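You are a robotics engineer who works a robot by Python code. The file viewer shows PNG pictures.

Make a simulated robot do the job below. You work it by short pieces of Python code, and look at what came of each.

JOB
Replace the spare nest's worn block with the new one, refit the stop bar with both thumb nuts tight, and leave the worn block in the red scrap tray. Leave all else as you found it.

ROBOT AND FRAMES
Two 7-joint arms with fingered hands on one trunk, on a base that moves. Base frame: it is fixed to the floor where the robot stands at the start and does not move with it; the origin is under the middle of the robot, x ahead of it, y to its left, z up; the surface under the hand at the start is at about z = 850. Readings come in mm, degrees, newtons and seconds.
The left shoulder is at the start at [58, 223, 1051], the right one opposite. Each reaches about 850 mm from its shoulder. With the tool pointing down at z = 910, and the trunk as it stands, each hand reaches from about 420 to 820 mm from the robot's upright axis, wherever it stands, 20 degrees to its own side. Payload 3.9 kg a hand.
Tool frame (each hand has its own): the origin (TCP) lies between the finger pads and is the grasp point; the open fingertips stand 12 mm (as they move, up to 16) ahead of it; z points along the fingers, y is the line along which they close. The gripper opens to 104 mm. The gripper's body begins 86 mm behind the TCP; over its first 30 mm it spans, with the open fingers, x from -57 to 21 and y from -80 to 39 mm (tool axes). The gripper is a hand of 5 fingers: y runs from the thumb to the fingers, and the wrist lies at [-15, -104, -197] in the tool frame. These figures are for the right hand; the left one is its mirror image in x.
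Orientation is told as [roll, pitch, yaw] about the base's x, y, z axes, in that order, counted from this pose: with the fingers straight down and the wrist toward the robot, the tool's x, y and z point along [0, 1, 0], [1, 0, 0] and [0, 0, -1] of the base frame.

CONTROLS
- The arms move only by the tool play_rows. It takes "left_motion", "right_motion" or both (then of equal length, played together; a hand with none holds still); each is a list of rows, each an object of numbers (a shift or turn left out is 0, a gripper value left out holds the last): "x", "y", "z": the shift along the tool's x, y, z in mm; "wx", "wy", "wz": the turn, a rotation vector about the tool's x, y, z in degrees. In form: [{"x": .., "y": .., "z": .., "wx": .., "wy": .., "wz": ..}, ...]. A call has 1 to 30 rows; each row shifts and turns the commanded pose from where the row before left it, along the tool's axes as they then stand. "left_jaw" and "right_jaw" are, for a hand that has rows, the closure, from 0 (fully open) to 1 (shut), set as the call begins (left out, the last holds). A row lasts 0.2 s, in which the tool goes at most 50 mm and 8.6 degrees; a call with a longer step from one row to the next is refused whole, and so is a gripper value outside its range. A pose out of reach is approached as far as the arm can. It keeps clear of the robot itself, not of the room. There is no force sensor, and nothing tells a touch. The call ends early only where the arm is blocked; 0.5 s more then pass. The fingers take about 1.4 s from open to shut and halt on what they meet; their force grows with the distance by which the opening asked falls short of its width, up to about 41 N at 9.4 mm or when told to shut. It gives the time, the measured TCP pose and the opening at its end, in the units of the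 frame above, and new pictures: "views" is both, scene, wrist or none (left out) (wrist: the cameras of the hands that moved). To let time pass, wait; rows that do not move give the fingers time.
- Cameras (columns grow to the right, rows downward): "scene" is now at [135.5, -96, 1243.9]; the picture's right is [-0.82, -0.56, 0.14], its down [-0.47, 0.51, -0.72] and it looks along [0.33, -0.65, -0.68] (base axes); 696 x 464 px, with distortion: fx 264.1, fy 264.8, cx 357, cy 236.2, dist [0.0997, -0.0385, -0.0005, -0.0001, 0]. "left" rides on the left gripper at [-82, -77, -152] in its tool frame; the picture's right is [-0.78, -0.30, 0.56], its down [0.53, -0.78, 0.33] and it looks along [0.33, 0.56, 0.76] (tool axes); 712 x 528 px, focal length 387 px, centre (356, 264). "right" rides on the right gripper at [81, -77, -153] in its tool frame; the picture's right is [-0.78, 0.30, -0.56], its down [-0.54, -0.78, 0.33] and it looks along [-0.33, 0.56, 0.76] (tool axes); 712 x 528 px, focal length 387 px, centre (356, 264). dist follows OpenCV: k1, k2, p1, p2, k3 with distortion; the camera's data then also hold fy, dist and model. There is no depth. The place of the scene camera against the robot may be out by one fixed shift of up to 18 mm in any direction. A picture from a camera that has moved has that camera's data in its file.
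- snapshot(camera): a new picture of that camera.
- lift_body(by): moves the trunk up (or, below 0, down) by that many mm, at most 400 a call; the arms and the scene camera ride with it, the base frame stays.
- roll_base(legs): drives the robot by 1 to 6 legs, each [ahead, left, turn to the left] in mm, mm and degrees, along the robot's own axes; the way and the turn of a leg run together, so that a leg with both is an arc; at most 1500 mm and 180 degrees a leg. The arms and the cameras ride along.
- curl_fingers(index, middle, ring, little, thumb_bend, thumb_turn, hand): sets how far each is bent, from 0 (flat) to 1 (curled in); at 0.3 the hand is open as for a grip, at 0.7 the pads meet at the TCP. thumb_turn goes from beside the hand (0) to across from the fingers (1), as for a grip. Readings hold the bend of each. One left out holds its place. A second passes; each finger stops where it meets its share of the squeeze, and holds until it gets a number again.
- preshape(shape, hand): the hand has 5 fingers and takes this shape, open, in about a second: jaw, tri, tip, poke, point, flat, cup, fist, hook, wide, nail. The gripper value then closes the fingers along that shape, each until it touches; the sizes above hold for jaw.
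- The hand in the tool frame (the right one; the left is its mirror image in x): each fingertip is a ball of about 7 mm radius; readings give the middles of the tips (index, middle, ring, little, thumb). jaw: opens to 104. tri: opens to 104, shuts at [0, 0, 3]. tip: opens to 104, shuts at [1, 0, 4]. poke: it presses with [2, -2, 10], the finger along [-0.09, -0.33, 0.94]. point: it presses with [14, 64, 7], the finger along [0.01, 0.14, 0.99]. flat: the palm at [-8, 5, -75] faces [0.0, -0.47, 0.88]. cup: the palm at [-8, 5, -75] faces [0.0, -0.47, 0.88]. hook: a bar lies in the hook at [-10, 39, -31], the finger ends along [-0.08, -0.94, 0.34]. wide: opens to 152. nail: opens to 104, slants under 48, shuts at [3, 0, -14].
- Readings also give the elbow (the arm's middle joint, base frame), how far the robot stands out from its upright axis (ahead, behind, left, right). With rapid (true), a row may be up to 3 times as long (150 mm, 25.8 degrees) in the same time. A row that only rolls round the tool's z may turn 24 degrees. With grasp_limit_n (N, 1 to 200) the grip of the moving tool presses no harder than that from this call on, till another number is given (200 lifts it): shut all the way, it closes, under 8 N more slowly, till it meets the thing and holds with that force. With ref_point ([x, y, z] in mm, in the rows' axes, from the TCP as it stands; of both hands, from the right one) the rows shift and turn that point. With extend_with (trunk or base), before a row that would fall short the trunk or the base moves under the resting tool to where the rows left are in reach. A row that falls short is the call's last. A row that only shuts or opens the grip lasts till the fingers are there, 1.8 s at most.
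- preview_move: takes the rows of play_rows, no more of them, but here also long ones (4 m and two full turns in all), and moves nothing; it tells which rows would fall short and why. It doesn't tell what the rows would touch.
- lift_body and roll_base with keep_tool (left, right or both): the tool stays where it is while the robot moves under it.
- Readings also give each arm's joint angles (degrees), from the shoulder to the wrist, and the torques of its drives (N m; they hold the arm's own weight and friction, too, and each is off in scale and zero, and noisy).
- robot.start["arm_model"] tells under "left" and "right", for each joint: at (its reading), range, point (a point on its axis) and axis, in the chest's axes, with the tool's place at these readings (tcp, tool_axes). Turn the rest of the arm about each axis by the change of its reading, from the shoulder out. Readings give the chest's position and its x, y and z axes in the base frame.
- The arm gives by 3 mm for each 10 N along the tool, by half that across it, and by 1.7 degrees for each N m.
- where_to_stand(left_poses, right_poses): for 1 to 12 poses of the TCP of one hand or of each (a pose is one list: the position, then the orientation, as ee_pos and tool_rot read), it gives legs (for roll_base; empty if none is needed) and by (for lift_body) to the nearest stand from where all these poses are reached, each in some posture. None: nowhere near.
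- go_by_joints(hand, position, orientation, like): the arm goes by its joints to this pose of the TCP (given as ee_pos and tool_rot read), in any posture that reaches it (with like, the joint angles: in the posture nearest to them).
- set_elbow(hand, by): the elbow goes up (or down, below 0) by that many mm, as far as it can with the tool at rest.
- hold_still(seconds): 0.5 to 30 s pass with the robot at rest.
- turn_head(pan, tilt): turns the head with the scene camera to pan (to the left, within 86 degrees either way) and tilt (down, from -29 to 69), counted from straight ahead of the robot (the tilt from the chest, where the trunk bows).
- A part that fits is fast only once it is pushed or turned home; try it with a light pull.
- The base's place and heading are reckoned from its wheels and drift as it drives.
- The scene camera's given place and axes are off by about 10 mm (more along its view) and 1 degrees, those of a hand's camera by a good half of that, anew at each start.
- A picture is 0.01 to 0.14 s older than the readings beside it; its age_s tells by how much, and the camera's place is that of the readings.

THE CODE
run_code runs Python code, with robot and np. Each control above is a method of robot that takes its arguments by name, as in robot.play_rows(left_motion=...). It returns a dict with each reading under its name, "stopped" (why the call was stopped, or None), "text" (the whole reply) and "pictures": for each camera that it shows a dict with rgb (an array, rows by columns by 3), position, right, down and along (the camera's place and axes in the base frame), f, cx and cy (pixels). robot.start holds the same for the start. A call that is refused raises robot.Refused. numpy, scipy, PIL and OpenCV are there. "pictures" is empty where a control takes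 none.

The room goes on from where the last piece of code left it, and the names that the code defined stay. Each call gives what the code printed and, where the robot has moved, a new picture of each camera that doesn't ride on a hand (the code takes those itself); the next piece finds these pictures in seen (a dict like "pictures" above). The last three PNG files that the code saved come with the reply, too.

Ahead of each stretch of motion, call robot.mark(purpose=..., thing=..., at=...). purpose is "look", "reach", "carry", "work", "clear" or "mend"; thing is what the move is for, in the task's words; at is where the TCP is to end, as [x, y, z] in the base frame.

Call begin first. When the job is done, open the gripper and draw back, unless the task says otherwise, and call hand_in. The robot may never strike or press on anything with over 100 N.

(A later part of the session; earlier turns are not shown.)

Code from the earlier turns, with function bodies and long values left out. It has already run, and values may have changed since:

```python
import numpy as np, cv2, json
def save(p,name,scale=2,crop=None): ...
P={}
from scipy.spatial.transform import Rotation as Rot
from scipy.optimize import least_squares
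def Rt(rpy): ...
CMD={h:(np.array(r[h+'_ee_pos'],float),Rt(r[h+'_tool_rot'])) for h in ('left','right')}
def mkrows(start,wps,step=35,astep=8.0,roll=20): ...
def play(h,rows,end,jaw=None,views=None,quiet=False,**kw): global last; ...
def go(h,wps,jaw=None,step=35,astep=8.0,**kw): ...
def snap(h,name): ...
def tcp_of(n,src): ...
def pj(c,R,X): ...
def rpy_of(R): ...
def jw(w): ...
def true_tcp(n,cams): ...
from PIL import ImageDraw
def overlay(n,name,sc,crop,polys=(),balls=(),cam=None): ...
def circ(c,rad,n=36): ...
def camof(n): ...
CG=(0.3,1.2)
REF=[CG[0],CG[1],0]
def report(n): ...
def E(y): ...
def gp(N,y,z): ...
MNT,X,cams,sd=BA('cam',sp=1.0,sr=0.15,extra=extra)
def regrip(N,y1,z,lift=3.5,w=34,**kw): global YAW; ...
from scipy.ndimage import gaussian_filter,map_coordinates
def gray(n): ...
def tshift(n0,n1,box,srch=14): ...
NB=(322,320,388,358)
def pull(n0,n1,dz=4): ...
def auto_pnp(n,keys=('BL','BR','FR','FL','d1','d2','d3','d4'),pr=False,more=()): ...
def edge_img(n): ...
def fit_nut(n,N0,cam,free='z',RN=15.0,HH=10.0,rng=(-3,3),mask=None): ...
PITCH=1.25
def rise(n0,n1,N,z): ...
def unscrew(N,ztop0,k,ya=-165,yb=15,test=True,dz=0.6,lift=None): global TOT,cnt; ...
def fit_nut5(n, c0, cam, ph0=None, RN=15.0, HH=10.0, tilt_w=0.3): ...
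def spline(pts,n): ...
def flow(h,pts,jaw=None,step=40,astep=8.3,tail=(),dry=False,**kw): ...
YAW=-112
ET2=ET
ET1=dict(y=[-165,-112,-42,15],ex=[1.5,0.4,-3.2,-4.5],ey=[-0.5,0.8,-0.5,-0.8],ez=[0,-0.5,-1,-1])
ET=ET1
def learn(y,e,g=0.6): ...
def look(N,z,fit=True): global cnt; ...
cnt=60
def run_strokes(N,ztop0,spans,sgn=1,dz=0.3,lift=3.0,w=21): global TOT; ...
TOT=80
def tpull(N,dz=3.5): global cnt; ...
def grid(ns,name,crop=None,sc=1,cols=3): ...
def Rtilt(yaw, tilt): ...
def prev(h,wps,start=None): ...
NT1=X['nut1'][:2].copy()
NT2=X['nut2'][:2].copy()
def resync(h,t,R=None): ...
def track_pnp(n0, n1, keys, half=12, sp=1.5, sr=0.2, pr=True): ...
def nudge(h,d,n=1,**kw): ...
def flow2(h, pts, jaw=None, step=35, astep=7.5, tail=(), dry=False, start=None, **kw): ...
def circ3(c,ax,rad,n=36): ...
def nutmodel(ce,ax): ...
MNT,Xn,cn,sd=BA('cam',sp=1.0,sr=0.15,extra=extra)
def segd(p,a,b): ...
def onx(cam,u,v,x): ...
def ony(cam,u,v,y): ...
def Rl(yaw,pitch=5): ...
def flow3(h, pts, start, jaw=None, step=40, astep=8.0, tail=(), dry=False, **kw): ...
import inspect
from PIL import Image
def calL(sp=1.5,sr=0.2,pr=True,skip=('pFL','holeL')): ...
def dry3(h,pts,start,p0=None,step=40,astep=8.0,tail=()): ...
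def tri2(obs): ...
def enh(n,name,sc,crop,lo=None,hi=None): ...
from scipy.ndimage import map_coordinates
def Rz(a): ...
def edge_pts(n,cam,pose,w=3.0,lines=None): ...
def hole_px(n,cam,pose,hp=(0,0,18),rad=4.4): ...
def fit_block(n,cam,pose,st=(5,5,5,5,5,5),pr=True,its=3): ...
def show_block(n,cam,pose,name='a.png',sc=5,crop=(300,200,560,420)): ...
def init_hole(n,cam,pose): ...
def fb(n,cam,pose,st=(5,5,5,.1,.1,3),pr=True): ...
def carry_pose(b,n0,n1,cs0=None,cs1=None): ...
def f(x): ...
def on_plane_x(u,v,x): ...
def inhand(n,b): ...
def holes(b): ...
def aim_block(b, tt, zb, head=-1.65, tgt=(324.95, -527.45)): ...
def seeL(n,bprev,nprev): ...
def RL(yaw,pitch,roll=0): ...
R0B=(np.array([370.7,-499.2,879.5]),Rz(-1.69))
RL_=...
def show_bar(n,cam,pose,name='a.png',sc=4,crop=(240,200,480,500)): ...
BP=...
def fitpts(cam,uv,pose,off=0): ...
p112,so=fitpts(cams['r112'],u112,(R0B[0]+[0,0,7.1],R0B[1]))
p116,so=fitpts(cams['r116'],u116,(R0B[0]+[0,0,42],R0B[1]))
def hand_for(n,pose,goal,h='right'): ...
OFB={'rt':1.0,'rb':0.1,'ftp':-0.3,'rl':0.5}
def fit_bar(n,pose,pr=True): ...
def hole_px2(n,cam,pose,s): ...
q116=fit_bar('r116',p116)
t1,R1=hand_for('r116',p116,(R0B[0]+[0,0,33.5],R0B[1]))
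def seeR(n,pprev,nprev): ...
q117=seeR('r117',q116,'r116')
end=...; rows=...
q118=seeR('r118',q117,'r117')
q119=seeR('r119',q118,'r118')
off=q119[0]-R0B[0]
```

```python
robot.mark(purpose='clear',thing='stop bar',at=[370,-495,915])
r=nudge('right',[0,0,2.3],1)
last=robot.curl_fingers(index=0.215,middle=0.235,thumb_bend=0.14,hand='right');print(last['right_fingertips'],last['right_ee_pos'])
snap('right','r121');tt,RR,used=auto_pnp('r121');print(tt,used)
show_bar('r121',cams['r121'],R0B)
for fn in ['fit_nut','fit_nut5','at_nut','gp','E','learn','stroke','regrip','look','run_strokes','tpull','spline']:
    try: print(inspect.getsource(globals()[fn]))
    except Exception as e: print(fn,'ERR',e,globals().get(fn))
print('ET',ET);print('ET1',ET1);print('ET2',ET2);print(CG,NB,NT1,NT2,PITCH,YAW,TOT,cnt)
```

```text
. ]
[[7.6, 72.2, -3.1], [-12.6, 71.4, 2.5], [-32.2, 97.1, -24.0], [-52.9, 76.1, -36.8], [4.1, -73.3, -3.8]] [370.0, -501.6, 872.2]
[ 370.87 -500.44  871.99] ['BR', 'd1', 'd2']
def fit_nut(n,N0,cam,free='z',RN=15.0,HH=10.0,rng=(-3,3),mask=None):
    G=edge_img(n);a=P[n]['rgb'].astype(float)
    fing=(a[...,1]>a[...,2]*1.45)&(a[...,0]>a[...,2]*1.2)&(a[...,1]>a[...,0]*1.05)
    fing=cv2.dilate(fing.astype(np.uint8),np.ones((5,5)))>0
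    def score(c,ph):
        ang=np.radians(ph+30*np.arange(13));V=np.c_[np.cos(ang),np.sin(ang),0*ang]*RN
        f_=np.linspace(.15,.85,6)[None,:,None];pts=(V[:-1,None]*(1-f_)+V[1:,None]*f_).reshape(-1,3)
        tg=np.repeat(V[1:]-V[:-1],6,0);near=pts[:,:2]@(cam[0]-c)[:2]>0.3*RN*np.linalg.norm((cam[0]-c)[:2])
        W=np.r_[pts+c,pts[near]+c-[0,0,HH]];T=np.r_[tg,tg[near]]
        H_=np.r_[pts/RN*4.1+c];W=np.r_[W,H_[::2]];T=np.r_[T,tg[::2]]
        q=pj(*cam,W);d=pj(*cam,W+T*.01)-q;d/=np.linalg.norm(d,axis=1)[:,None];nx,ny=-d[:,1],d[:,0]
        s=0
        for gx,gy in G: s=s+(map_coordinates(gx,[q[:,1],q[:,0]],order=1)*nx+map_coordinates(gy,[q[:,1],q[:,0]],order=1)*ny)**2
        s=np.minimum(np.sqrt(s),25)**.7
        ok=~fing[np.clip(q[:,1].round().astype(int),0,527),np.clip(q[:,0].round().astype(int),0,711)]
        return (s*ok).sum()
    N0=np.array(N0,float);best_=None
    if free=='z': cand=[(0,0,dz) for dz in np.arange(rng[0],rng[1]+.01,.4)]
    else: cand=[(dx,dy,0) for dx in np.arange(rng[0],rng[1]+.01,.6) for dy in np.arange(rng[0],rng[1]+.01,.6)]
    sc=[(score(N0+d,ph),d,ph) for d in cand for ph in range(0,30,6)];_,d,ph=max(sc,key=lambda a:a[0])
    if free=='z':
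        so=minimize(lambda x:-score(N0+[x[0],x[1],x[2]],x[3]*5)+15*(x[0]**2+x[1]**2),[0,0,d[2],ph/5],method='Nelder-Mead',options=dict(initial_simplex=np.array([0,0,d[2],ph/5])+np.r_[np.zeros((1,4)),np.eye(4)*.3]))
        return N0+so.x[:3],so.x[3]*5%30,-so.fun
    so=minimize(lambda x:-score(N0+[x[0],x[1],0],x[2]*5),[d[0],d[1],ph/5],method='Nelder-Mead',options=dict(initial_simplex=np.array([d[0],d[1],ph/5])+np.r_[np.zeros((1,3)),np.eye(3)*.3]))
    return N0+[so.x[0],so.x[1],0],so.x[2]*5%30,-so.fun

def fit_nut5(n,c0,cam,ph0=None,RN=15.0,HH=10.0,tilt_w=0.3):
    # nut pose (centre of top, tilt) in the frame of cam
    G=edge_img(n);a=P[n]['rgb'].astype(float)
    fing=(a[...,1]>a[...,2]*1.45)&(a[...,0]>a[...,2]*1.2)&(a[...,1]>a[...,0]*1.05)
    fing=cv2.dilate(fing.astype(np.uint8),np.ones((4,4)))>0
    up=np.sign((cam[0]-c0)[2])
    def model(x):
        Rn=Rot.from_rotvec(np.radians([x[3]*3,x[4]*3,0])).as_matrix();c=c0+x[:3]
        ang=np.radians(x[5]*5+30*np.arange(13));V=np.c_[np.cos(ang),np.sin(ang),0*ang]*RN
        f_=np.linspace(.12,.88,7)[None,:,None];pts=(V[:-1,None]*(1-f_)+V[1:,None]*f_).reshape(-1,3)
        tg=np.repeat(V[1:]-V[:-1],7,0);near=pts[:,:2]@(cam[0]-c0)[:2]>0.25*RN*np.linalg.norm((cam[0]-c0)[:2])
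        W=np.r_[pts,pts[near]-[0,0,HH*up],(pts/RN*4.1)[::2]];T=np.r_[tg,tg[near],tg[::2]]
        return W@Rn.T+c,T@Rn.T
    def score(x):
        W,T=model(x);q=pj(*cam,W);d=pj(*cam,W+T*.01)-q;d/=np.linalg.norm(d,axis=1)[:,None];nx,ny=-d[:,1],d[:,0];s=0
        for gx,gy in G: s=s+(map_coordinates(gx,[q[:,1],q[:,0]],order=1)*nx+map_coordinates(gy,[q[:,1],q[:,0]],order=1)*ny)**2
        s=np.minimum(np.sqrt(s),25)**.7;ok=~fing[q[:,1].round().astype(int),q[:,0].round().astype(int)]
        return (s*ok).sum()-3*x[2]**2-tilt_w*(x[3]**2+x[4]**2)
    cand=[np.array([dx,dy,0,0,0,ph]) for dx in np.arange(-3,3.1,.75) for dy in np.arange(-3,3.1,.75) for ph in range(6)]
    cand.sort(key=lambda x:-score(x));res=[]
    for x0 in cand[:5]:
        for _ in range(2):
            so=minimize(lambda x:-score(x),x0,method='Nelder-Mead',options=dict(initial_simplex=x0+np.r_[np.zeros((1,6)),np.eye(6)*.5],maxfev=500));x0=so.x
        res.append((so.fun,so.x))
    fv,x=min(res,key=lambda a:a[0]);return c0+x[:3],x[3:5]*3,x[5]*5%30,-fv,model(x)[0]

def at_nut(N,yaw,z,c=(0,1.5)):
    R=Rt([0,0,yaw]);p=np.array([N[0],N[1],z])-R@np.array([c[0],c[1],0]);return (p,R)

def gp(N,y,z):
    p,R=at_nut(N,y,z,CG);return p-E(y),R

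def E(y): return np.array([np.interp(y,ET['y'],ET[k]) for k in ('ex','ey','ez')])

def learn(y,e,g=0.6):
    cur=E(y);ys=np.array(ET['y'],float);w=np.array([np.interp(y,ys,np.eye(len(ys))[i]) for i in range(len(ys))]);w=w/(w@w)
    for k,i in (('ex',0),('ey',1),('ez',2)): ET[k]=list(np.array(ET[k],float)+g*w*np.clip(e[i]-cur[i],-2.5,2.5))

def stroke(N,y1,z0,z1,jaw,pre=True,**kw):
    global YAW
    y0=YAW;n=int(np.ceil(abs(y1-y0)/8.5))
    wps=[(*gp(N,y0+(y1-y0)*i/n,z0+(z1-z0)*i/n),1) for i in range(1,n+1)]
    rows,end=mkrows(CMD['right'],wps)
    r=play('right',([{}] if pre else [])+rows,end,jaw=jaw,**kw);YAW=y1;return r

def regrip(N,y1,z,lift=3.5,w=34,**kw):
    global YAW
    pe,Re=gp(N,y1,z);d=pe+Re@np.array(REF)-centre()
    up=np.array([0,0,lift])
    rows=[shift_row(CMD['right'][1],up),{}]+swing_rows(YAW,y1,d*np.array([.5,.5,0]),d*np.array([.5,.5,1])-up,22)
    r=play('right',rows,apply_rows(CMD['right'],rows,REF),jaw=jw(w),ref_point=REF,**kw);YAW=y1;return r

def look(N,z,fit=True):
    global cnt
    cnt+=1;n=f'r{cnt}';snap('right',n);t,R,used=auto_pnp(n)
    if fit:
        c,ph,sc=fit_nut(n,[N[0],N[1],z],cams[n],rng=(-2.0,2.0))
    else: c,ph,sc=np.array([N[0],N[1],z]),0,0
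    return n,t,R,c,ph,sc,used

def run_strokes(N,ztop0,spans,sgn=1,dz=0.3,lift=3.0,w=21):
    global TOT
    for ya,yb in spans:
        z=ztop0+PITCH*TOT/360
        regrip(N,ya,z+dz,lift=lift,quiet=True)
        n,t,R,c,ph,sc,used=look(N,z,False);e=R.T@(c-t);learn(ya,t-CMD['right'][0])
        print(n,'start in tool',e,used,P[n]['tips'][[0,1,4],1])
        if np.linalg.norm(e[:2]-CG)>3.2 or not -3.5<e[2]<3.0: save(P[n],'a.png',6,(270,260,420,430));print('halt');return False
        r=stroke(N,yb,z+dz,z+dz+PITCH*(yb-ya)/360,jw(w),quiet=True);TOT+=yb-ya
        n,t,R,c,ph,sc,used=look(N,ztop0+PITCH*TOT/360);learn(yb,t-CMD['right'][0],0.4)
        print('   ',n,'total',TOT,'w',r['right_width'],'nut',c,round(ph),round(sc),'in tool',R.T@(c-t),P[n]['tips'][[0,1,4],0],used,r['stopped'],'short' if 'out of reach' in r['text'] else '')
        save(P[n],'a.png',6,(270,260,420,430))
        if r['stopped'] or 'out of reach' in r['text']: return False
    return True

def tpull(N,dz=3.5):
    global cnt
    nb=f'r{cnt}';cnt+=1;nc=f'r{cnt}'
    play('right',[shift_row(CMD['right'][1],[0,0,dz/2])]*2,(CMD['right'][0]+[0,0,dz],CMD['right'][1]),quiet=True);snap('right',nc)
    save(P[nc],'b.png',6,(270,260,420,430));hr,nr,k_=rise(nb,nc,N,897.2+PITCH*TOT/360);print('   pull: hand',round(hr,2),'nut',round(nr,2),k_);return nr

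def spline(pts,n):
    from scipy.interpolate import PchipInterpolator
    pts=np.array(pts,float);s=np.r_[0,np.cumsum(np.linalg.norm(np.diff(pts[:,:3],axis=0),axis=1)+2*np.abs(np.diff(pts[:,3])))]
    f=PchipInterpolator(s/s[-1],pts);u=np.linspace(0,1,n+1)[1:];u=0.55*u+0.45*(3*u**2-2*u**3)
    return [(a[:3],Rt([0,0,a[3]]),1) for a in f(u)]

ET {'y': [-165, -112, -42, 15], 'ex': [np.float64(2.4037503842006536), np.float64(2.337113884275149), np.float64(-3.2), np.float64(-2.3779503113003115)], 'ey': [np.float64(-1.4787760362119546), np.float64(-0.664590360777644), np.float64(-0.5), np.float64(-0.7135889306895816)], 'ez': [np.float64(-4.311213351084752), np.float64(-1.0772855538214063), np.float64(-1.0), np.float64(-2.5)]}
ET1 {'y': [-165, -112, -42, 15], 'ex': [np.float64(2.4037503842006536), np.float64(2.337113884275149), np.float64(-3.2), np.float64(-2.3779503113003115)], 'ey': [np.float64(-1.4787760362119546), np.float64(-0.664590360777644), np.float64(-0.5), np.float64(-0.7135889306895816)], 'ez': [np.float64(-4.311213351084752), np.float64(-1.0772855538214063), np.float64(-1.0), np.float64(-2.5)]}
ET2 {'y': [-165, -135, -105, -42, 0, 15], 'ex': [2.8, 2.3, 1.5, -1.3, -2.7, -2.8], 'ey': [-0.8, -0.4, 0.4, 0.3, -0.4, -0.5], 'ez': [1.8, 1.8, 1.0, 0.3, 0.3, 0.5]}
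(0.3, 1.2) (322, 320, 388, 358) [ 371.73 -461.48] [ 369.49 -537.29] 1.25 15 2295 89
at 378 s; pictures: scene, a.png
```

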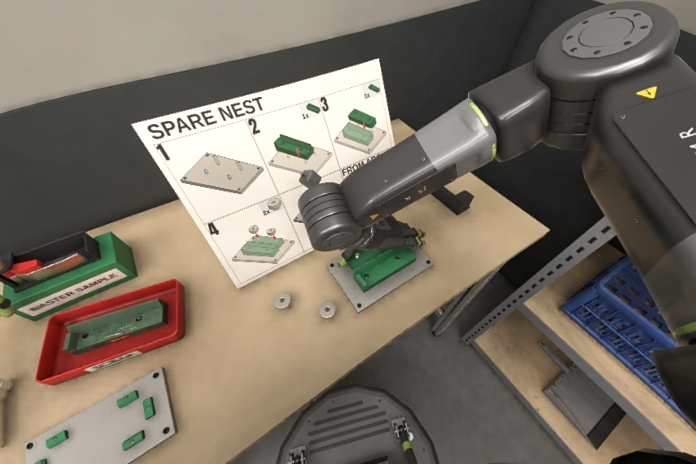

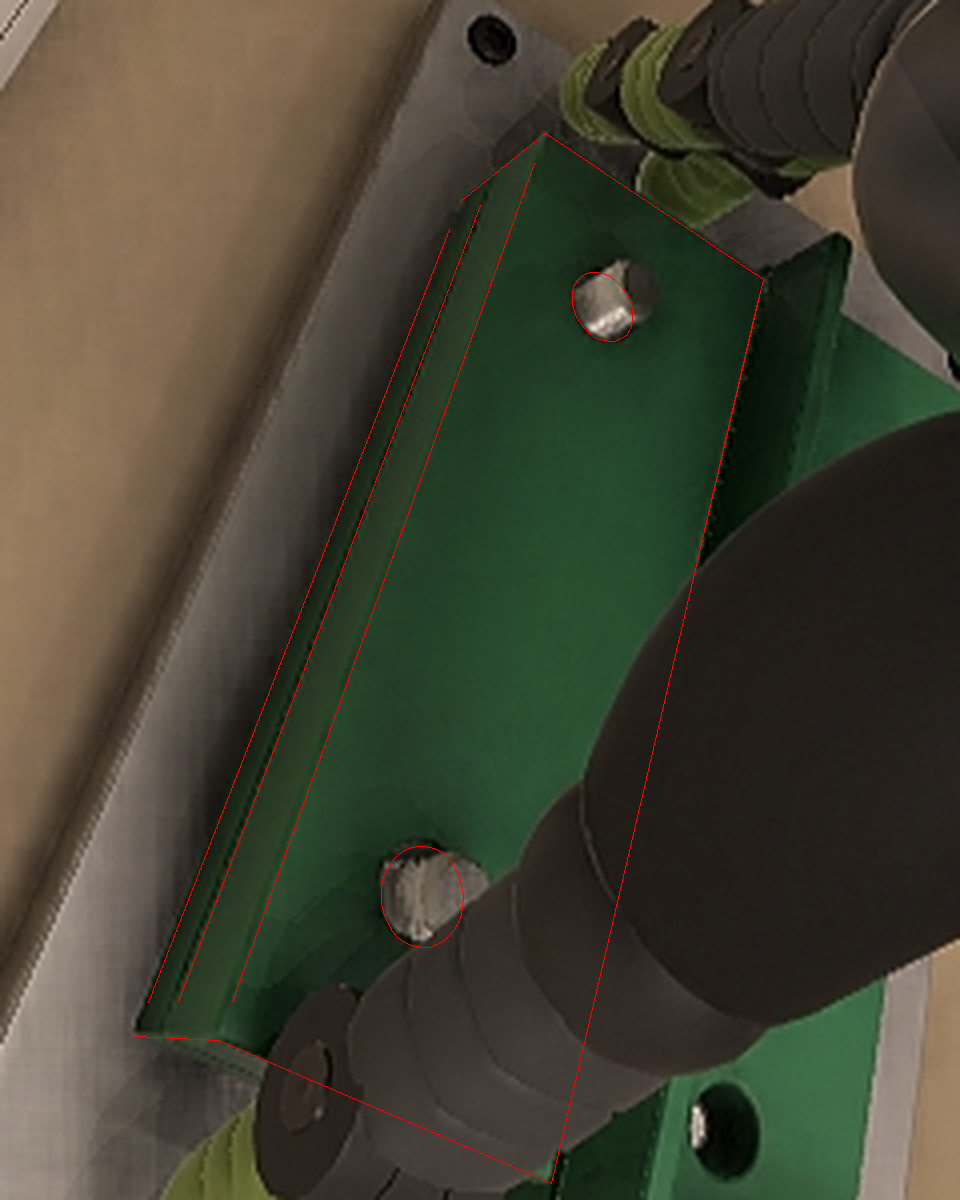

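```python
c0=CMD['right'][0]
r=go('right',[(c0+[0,0,24],CMD['right'][1],1),([371,-494,920],Rt([0,0,-88]),1)])
snap('right','r122');tt,RR,used=auto_pnp('r122');print(tt-CMD['right'][0],used)
robot.mark(purpose='reach',thing='left thumb nut',at=[379.3,-297.2,866.3])
last=robot.preshape(shape='tri',hand='right');print(last['right_fingertips'],last['right_width'],last['right_ee_pos'])
for y in (10,-5,-20,-35,-50):
    rows,end=mkrows(CMD['right'],spline([[*CMD['right'][0],-88],[374,-400,920,(-88+y)/2],[379,-299,897,y]],14)+[([379,-297,866],Rt([0,0,y]),2)])
    print(y,robot.preview_move(right_motion=rows)['text'].split('\n')[0])
save(P['r122'],'a.png',2)
print(REF)
```

```text
t 378.9 right pos [ 368.2 -495.   919.9] rot [ -0.2   0.  -88. ] w 130.1 | err [-2.8 -1.  -0.1] [-0.01  0.2  -0.  ] stopped None
    q [ 104.2   16.6 -114.8  111.8  -99.9  100.7  -20.9] elbow [ 236.  -646.7 1239.1]
[-0.48 -0.03 -0.04] ['BL', 'BR', 'FR', 'd2', 'd3']
[[9.3, 59.6, 3.1], [-8.1, 59.0, 4.3], [-24.8, -6.9, -49.8], [-36.0, -7.7, -54.6], [-0.1, -60.4, 0.3]] 96.8 [368.1, -495.1, 919.6]
10 every row is in reach
-5 every row is in reach
-20 every row is in reach
-35 every row is in reach
-50 every row is in reach
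[0.3, 1.2, 0]
at 380 s; pictures: scene, a.png
```

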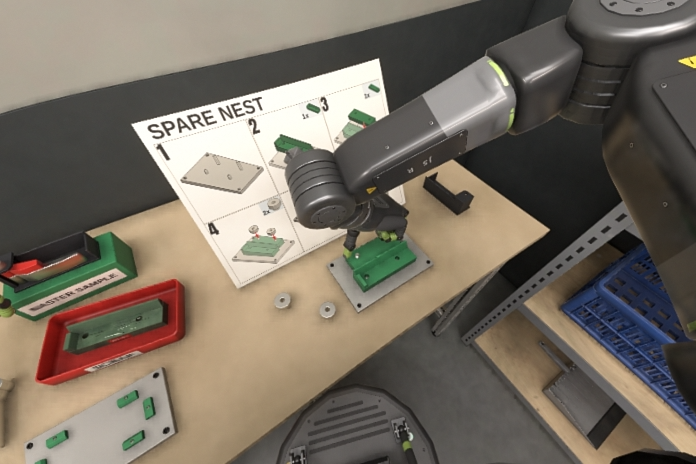

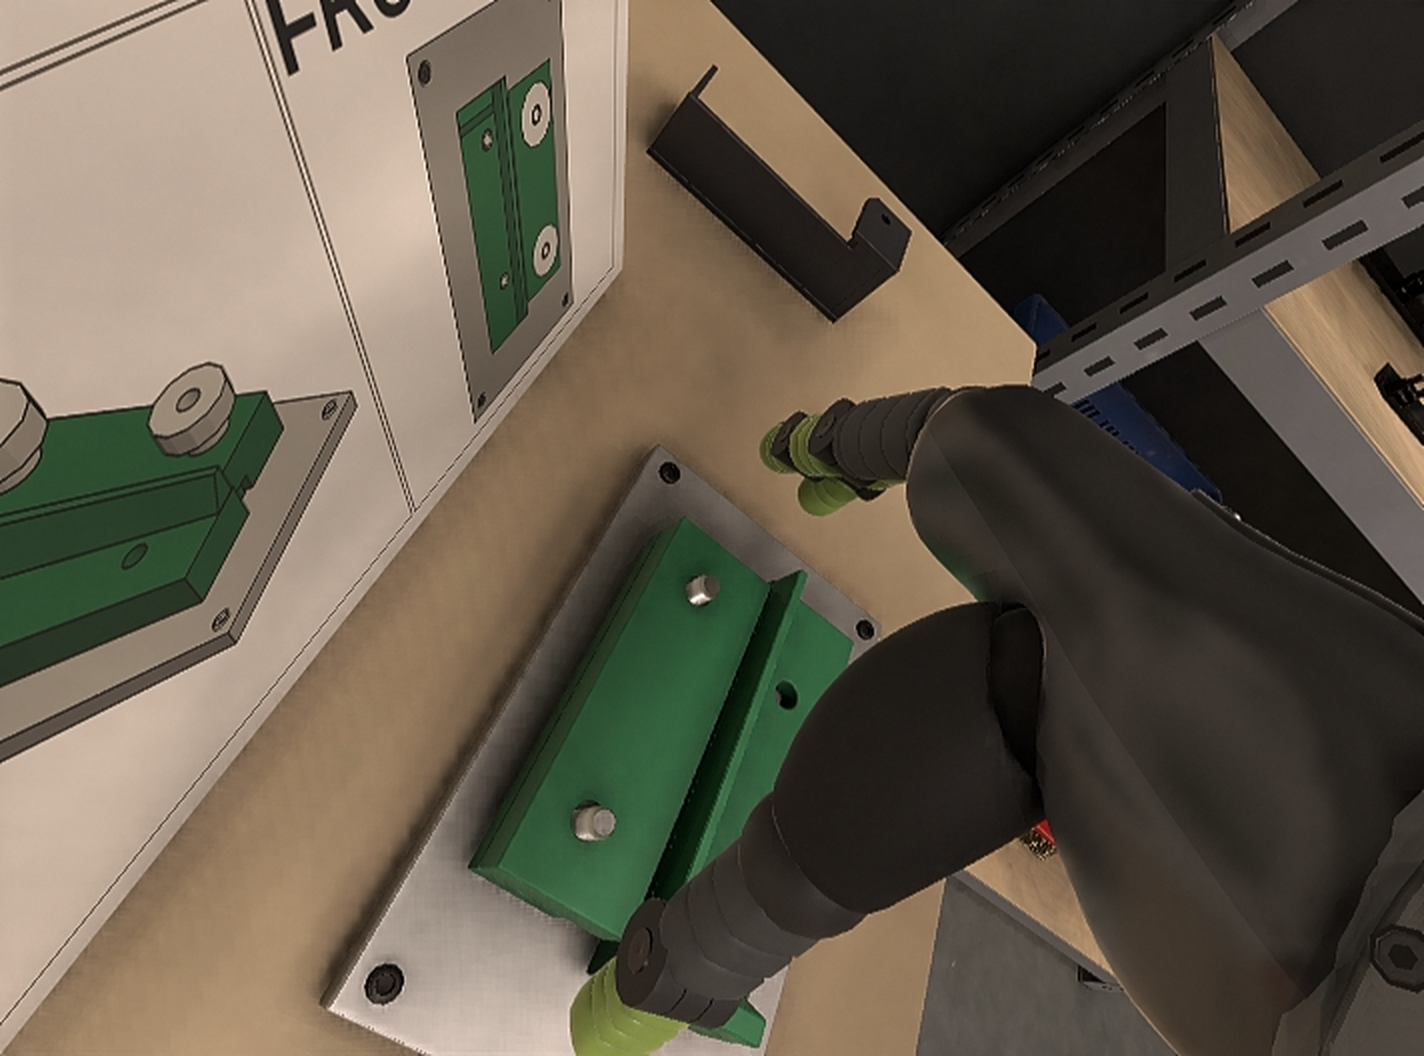

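```python
YP=-15
r=flow('right',[[374,-400,918,-52],[381,-298,888,YP]],jaw=jw(40),grasp_limit_n=200,step=36)
snap('right','r123');report('r123')
tt,RR,used=auto_pnp('r123',pr=True) if False else (None,None,None)
cam=camof('r123')
c,ph,sc=fit_nut('r123',[379.3,-297.2,866.2],cam,free='xy',rng=(-5,5));print(c,ph,sc)
t,R=tcp_of('r123','cam');print('in tool',R.T@(c-t))
overlay('r123','a.png',2,(0,0,712,528),polys=[circ(c,15),circ(c,4.1)],cam=cam)
```

```text
t 384.9 right pos [ 379.8 -300.3  888.8] rot [  0.   -0.1 -14.9] w 39.7 | err [-1.2 -2.3  0.8] [-0.03 -0.1   0.1 ] stopped None
    q [ 101.6   -0.7 -115.5  119.  -128.8   80.2  -57.5] elbow [ 281.  -558.2 1222.5]
  cam-cmd [-2.86 -1.38  0.13] rpy [ -0.     0.06 -14.92] tips [[9.0, 26.7, 4.1], [-9.6, 26.6, 3.2], [-0.3, -27.7, 3.3]]
[ 379.4  -298.28  866.2 ] 24.258806872694727 761.9974251705603
in tool [ 1.39  0.96 21.93]
at 385 s; pictures: scene, a.png
```

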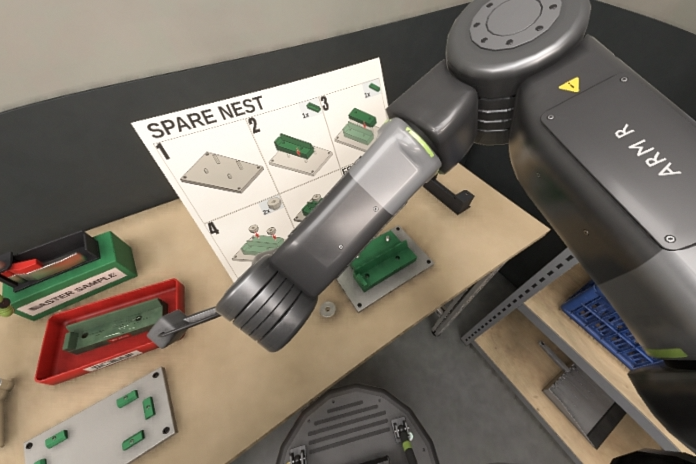

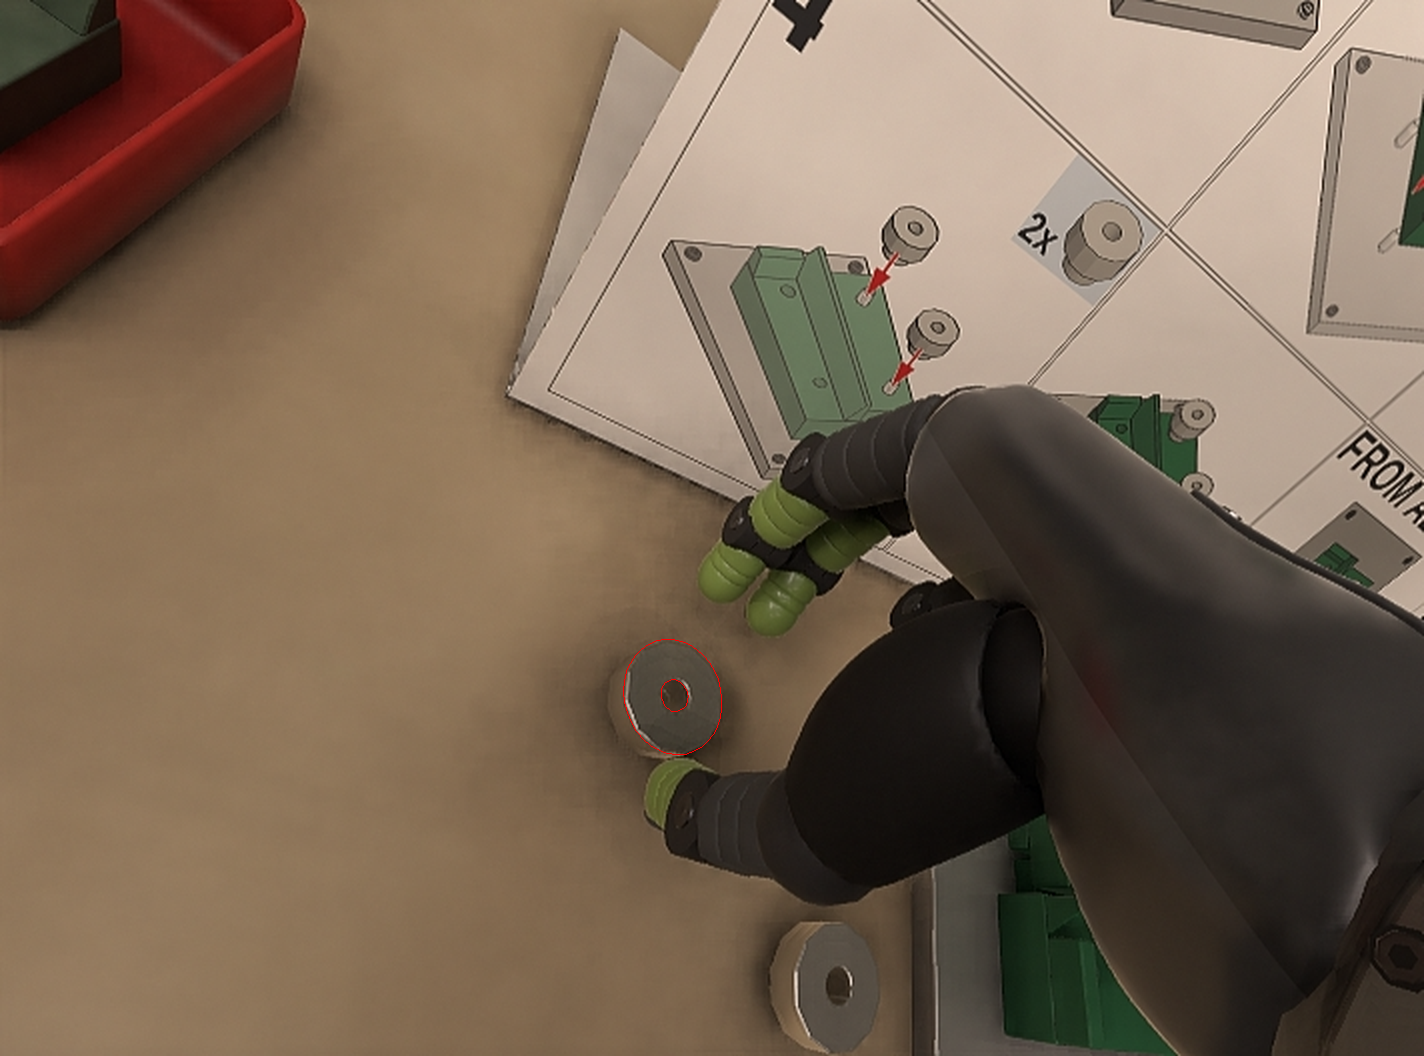

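```python
c5,tl,ph5,sc5,W=fit_nut5('r123',c,cam);print(c5,tl,sc5,R.T@(c5-t))
d=R@(R.T@(c-t)-[0.3,1.0,0.3]);print(d)
r=nudge('right',d,2)
snap('right','r124');report('r124')
def nut_tool(n,guess=(0.3,1.2,0),show='a.png',pr=True):
    # nut's top centre and tilt in the tool frame
    R0_=Rt([0,0,0]);m=MNT['right'];cam=(R0_@m[0],R0_@m[1])
    c,tl,ph,sc,W=fit_nut5(n,R0_@np.array(guess,float),cam)
    ct=R0_.T@c;ax=R0_.T@Rot.from_rotvec(np.radians([tl[0],tl[1],0])).apply([0,0,1.])
    if pr: print(n,'nut top in tool',ct,'up axis',np.degrees(ax[:2]),'phase',round(ph,1),'score',round(sc))
    if show:
        crop=(290,270,420,420);sc_=7;im=Image.fromarray(P[n]['rgb']).crop(crop);im=im.resize((im.width*sc_,im.height*sc_),Image.LANCZOS);dd=ImageDraw.Draw(im)
        for q in (pj(*cam,W)+.5-crop[:2])*sc_: dd.ellipse([q[0]-1,q[1]-1,q[0]+1,q[1]+1],fill=(255,0,0))
        im.save(show)
    return ct,ax,ph,sc
ct,ax,ph,sc=nut_tool('r124')
cam=camof('r124');c2,ph,sc=fit_nut('r124',c,cam,free='xy',rng=(-3,3));t,R=tcp_of('r124','cam');print(c2,R.T@(c2-t),sc)
```

```text
[ 379.62 -298.83  865.4 ] [-1.43 -1.31] 943.8039745541664 [ 0.91  1.31 22.73]
[  0.22   1.06 -21.63]
t 385.6 right pos [ 377.7 -297.9  866.8] rot [  0.1  -0.1 -14.9] w 39.7 | err [-3.52 -0.96  0.43] [ 0.07 -0.12  0.1 ] stopped None
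    q [  96.8   -0.8 -116.8  117.4 -132.9   81.2  -57.6] elbow [ 283.7 -557.5 1203.1]
  cam-cmd [-4.26 -0.34  0.34] rpy [  0.03   0.12 -15.06] tips [[9.0, 26.7, 4.1], [-9.6, 26.6, 3.2], [-0.3, -27.7, 3.3]]
r124 nut top in tool [0.15 2.27 0.79] up axis [-1.65  2.2 ] phase 2.8 score 1128
[ 378.76 -297.26  866.2 ] [0.49 1.74 0.5 ] 913.9662196420632
at 386 s; pictures: scene, a.png
```

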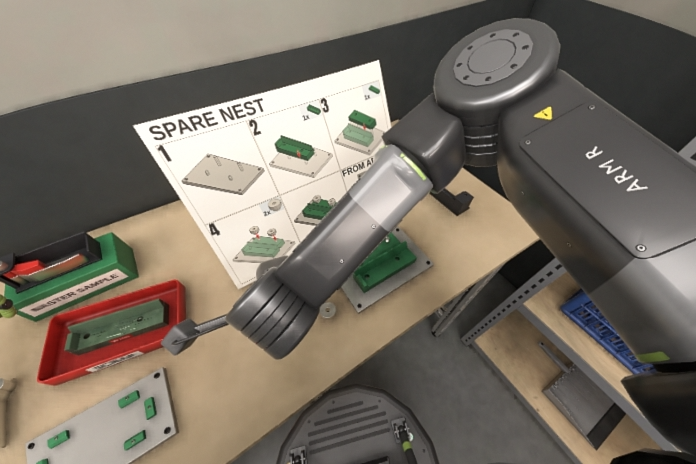

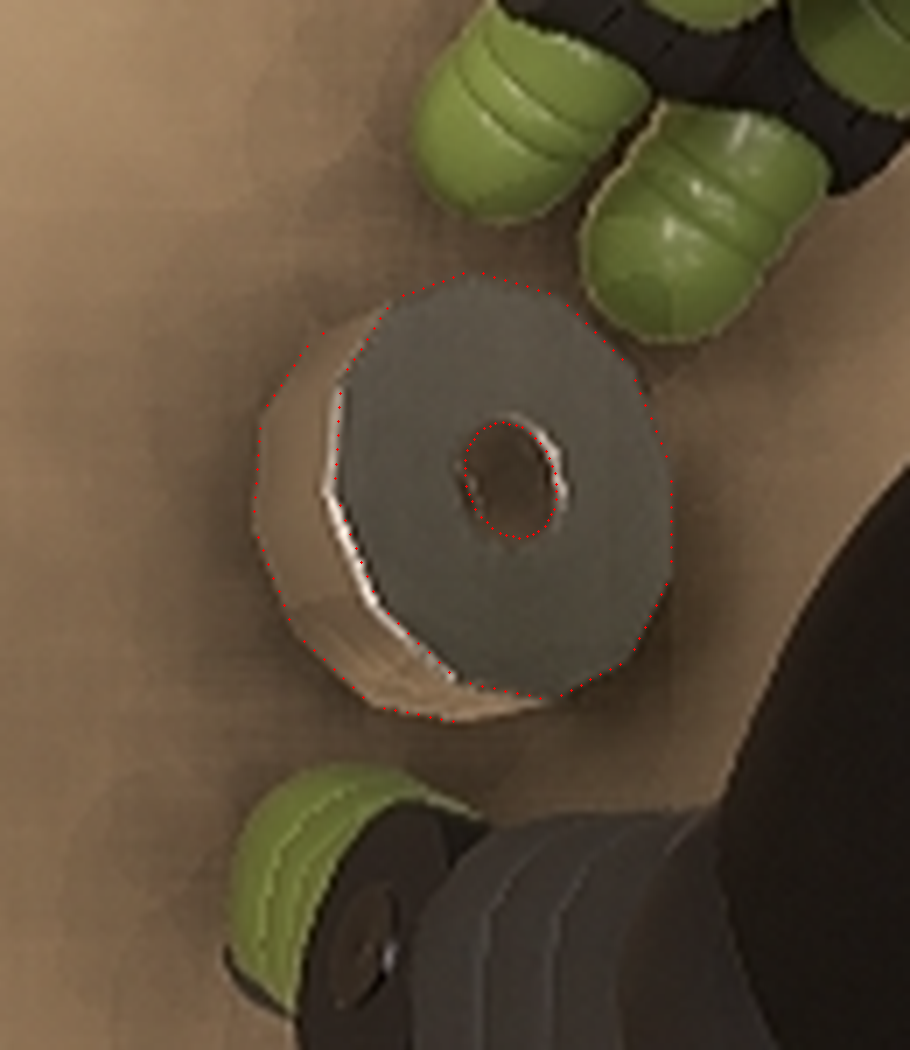

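```python
r=nudge('right',CMD['right'][1]@[0,0.7,0.8],1,jaw=jw(21))
snap('right','r125');report('r125');ct0,ax0,ph,sc=nut_tool('r125',show='b.png')
if sc>600 and -1.8<ct0[2]<1.6:
    robot.mark(purpose='carry',thing='left thumb nut to its stud',at=[371.7,-461.4,905])
    r=go('right',[(CMD['right'][0]+[0,0,8],CMD['right'][1],1),(CMD['right'][0]+[0,-2,24],CMD['right'][1],1)])
    snap('right','r126');report('r126');ct,ax,ph,sc=nut_tool('r126')
```

```text
t 386.3 right pos [ 378.1 -298.2  866.3] rot [  0.1  -0.1 -14.9] w 23.8 | err [-3.79 -1.08  0.73] [ 0.07 -0.12  0.1 ] stopped None
    q [  96.8   -0.8 -116.9  117.3 -133.    81.1  -57.6] elbow [ 283.7 -557.5 1203.1]
  cam-cmd [-4.59 -0.41  0.62] rpy [  0.05   0.11 -15.06] tips [[9.0, 18.4, 4.0], [-8.8, 18.9, 3.9], [-0.1, -21.2, 2.9]]
r125 nut top in tool [0.07 2.83 0.84] up axis [-1.    3.58] phase 2.8 score 978
t 387.2 right pos [ 380.5 -300.6  890.1] rot [  0.1  -0.1 -15. ] w 22.7 | err [-1.39 -1.48  0.53] [ 0.07 -0.12  0.  ] stopped None
    q [  99.5    0.6 -114.4  118.8 -129.9   81.5  -59.2] elbow [ 280.3 -567.  1219.6]
  cam-cmd [-2.69 -1.04  0.21] rpy [  0.07   0.1  -15.02] tips [[9.3, 16.5, 4.1], [-8.3, 18.4, 2.8], [-0.4, -19.8, 2.1]]
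r126 nut top in tool [ 0.13  1.85 -0.43] up axis [ 0.2  -3.37] phase 29.1 score 804
at 387 s; pictures: scene, b.png, a.png
```

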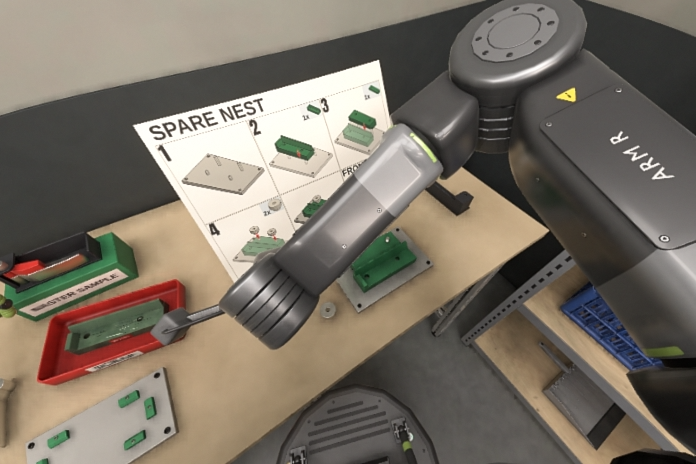

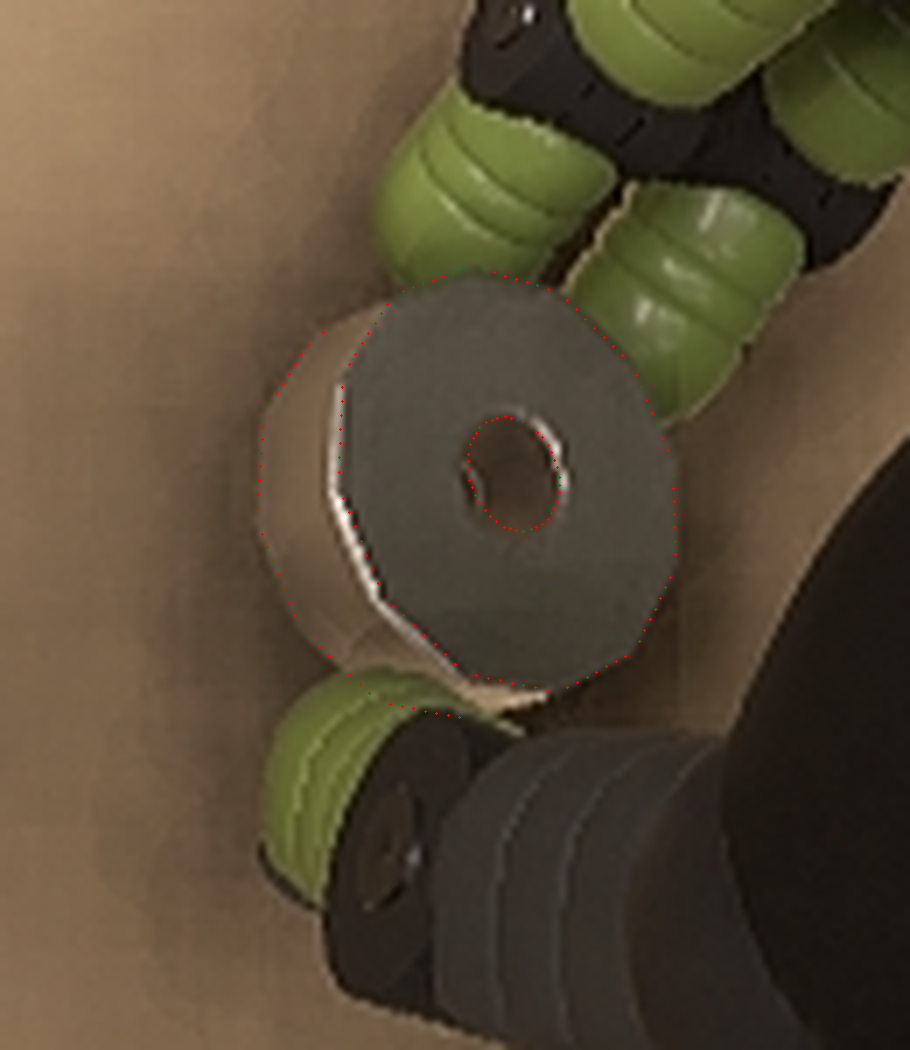

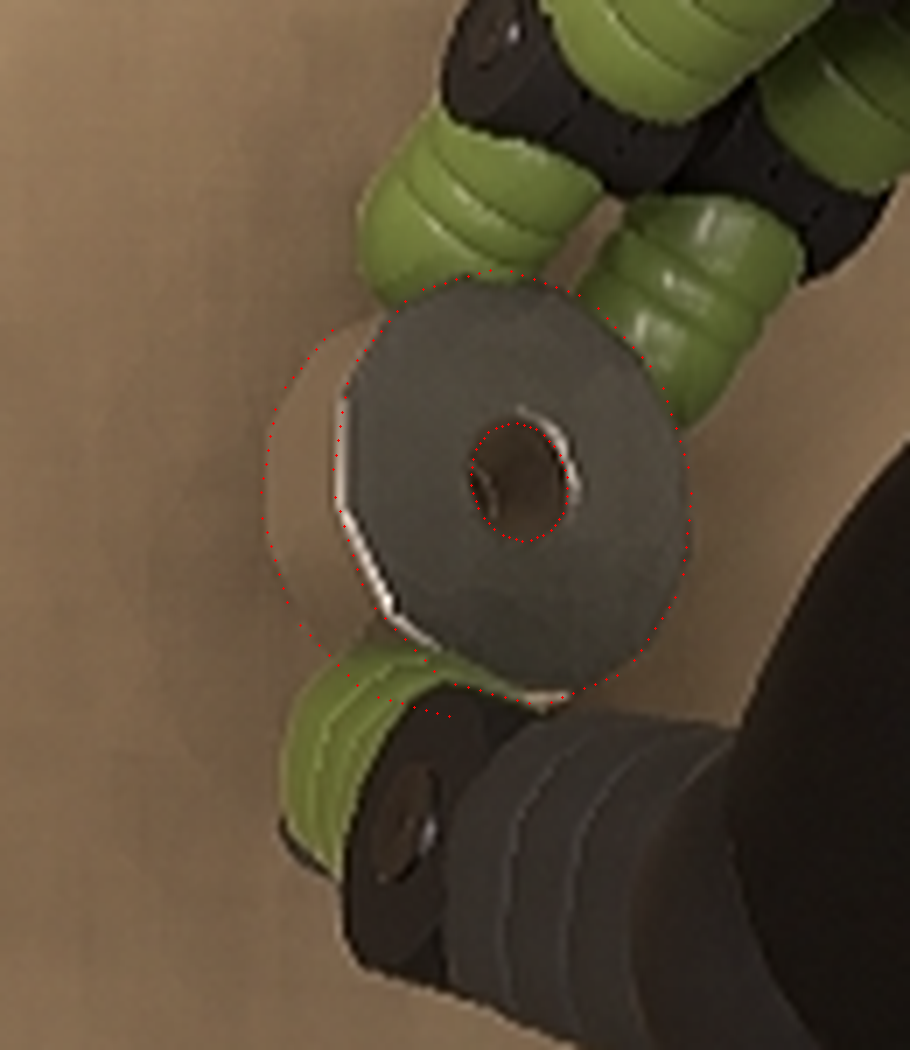

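```python
def nut_model(x,RN=14.6):
    # x: top centre in tool (3), lean of the up axis toward tool x and y (deg), phase (deg); returns centre, basis
    up=np.array([np.tan(np.radians(x[3])),np.tan(np.radians(x[4])),-1.]);up/=np.linalg.norm(up)
    e1=np.array([1.,0,0])-up*up[0];e1/=np.linalg.norm(e1);e2=np.cross(e1,up)
    ang=np.radians(x[5]+30*np.arange(13));V=RN*(np.cos(ang)[:,None]*e1+np.sin(ang)[:,None]*e2)
    return np.array(x[:3]),up,V,e1,e2
def nut_samples(x):
    c,up,V,e1,e2=nut_model(x);fr=np.linspace(.2,.8,4)[None,:,None]
    pts=(V[:-1,None]*(1-fr)+V[1:,None]*fr).reshape(-1,3);tg=np.repeat(V[1:]-V[:-1],4,0)
    return c+pts,tg,np.degrees(np.arctan2(pts@e2,pts@e1))%360
def nut_edges(n,x,w=3.0):
    m=MNT['right'];im=P[n]['rgb'].astype(np.float32);im=[gaussian_filter(im[...,i],0.5) for i in range(3)]
    W,T,an=nut_samples(x);q=pj(*m,W);d=pj(*m,W+T*.01)-q;d/=np.linalg.norm(d,axis=1)[:,None];nv=np.c_[-d[:,1],d[:,0]]
    nv*=np.sign(((q-q.mean(0))*nv).sum(1))[:,None];out=[];s=np.arange(-w-2,w+1.51,.25)
    for i in range(len(q)):
        pr=0
        for dt in (-.8,0,.8):
            z=q[i]+dt*d[i]+s[:,None]*nv[i];pr=pr+np.stack([map_coordinates(a,[z[:,1],z[:,0]],order=1) for a in im],1)/3
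        ins=pr[:6].mean(0)
        if ins[1]>ins[2]*1.45 and ins[1]>ins[0]*1.05: continue
        g=np.linalg.norm(pr[4:]-pr[:-4],axis=1);ss=s[2:-2]
        pk=[j for j in range(1,len(g)-1) if g[j]>=g[j-1] and g[j]>g[j+1] and g[j]>max(7,0.35*g.max()) and ss[j]>-w]
        if not pk: continue
        j=pk[0];dd=ss[j]+.25*.5*(g[j-1]-g[j+1])/(g[j-1]-2*g[j]+g[j+1]);out.append((i,q[i]+dd*nv[i],nv[i],an[i],dd))
    return out
NOFF=None
def nut_fit(n,x0,skip=(235,300),prior=(3,3,1.0,8,8,15),show=None,pr=True,fix=False):
    x=np.array(x0,float);m=MNT['right']
    for it in range(4):
        e=[a for a in nut_edges(n,x,3.0 if it<1 else 2.0) if not(skip[0]<a[3]<skip[1])]
        I=[a[0] for a in e];U=np.array([a[1] for a in e]);N=np.array([a[2] for a in e]);off=0 if NOFF is None else np.interp([a[3] for a in e],*NOFF,period=360)
        f=lambda y:np.r_[(((U-pj(*m,nut_samples(y)[0][I]))*N).sum(1)-off)/0.3,(y-x0)/np.array(prior)]
        so=least_squares(f,x,loss='soft_l1');x=so.x
    sd=np.sqrt(np.diag(np.linalg.pinv(so.jac.T@so.jac)));c,up,V,_,_=nut_model(x)
    if pr: print(n,'nut',x,'sd',sd,'n',len(e),'rms',round(float(np.sqrt(np.mean(so.fun[:len(e)]**2))*.3),2),'bore bottom',c-18*up)
    if show:
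        crop=(290,270,420,420);sc_=7;im=Image.fromarray(P[n]['rgb']).crop(crop);im=im.resize((im.width*sc_,im.height*sc_),Image.LANCZOS);dd=ImageDraw.Draw(im)
        dd.line([tuple(a) for a in (pj(*m,c+V)+.5-crop[:2])*sc_],fill=(255,0,0))
        for q in (U+.5-crop[:2])*sc_: dd.ellipse([q[0]-2,q[1]-2,q[0]+2,q[1]+2],fill=(0,255,255))
        im.save(show)
    return x,(np.array([a[3] for a in e]),so.fun[:len(e)]*.3)
def phase_search(n,x0):
    best=None
    for ph in range(0,30,5):
        y=np.array(x0,float);y[5]=ph;x,(an,res)=nut_fit(n,y,pr=False);sc=np.sum(np.minimum(res**2,1))+(42-len(an))*0.3
        if best is None or sc<best[0]: best=(sc,x)
    return best[1]
x124=phase_search('r124',[0.3,2,0.6,0,0,0]);x124,rs=nut_fit('r124',x124,show='b.png',skip=(0,0))
x125,_=nut_fit('r125',x124+[0,.5,0,0,0,0])
x126=phase_search('r126',[0.13,1.85,-0.4,0,-3,0]);x126,_=nut_fit('r126',x126,show='a.png')
```

```text
r124 nut [ 1.09  1.03 -1.19 -0.98  1.4  -2.9 ] sd [0.32 0.28 0.56 0.47 0.58 1.17] n 47 rms 0.43 bore bottom [ 1.4   0.59 16.8 ]
r125 nut [ 0.7   1.89 -0.53  1.46  3.35 -1.4 ] sd [0.28 0.28 0.52 0.54 0.56 1.23] n 40 rms 0.35 bore bottom [ 0.24  0.84 17.43]
r126 nut [ 0.21  1.88 -0.84  2.63  3.14 -6.15] sd [0.34 0.32 0.59 0.66 0.64 1.47] n 39 rms 0.49 bore bottom [-0.61  0.9  17.11]
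at 387 s; pictures: b.png, a.png
```

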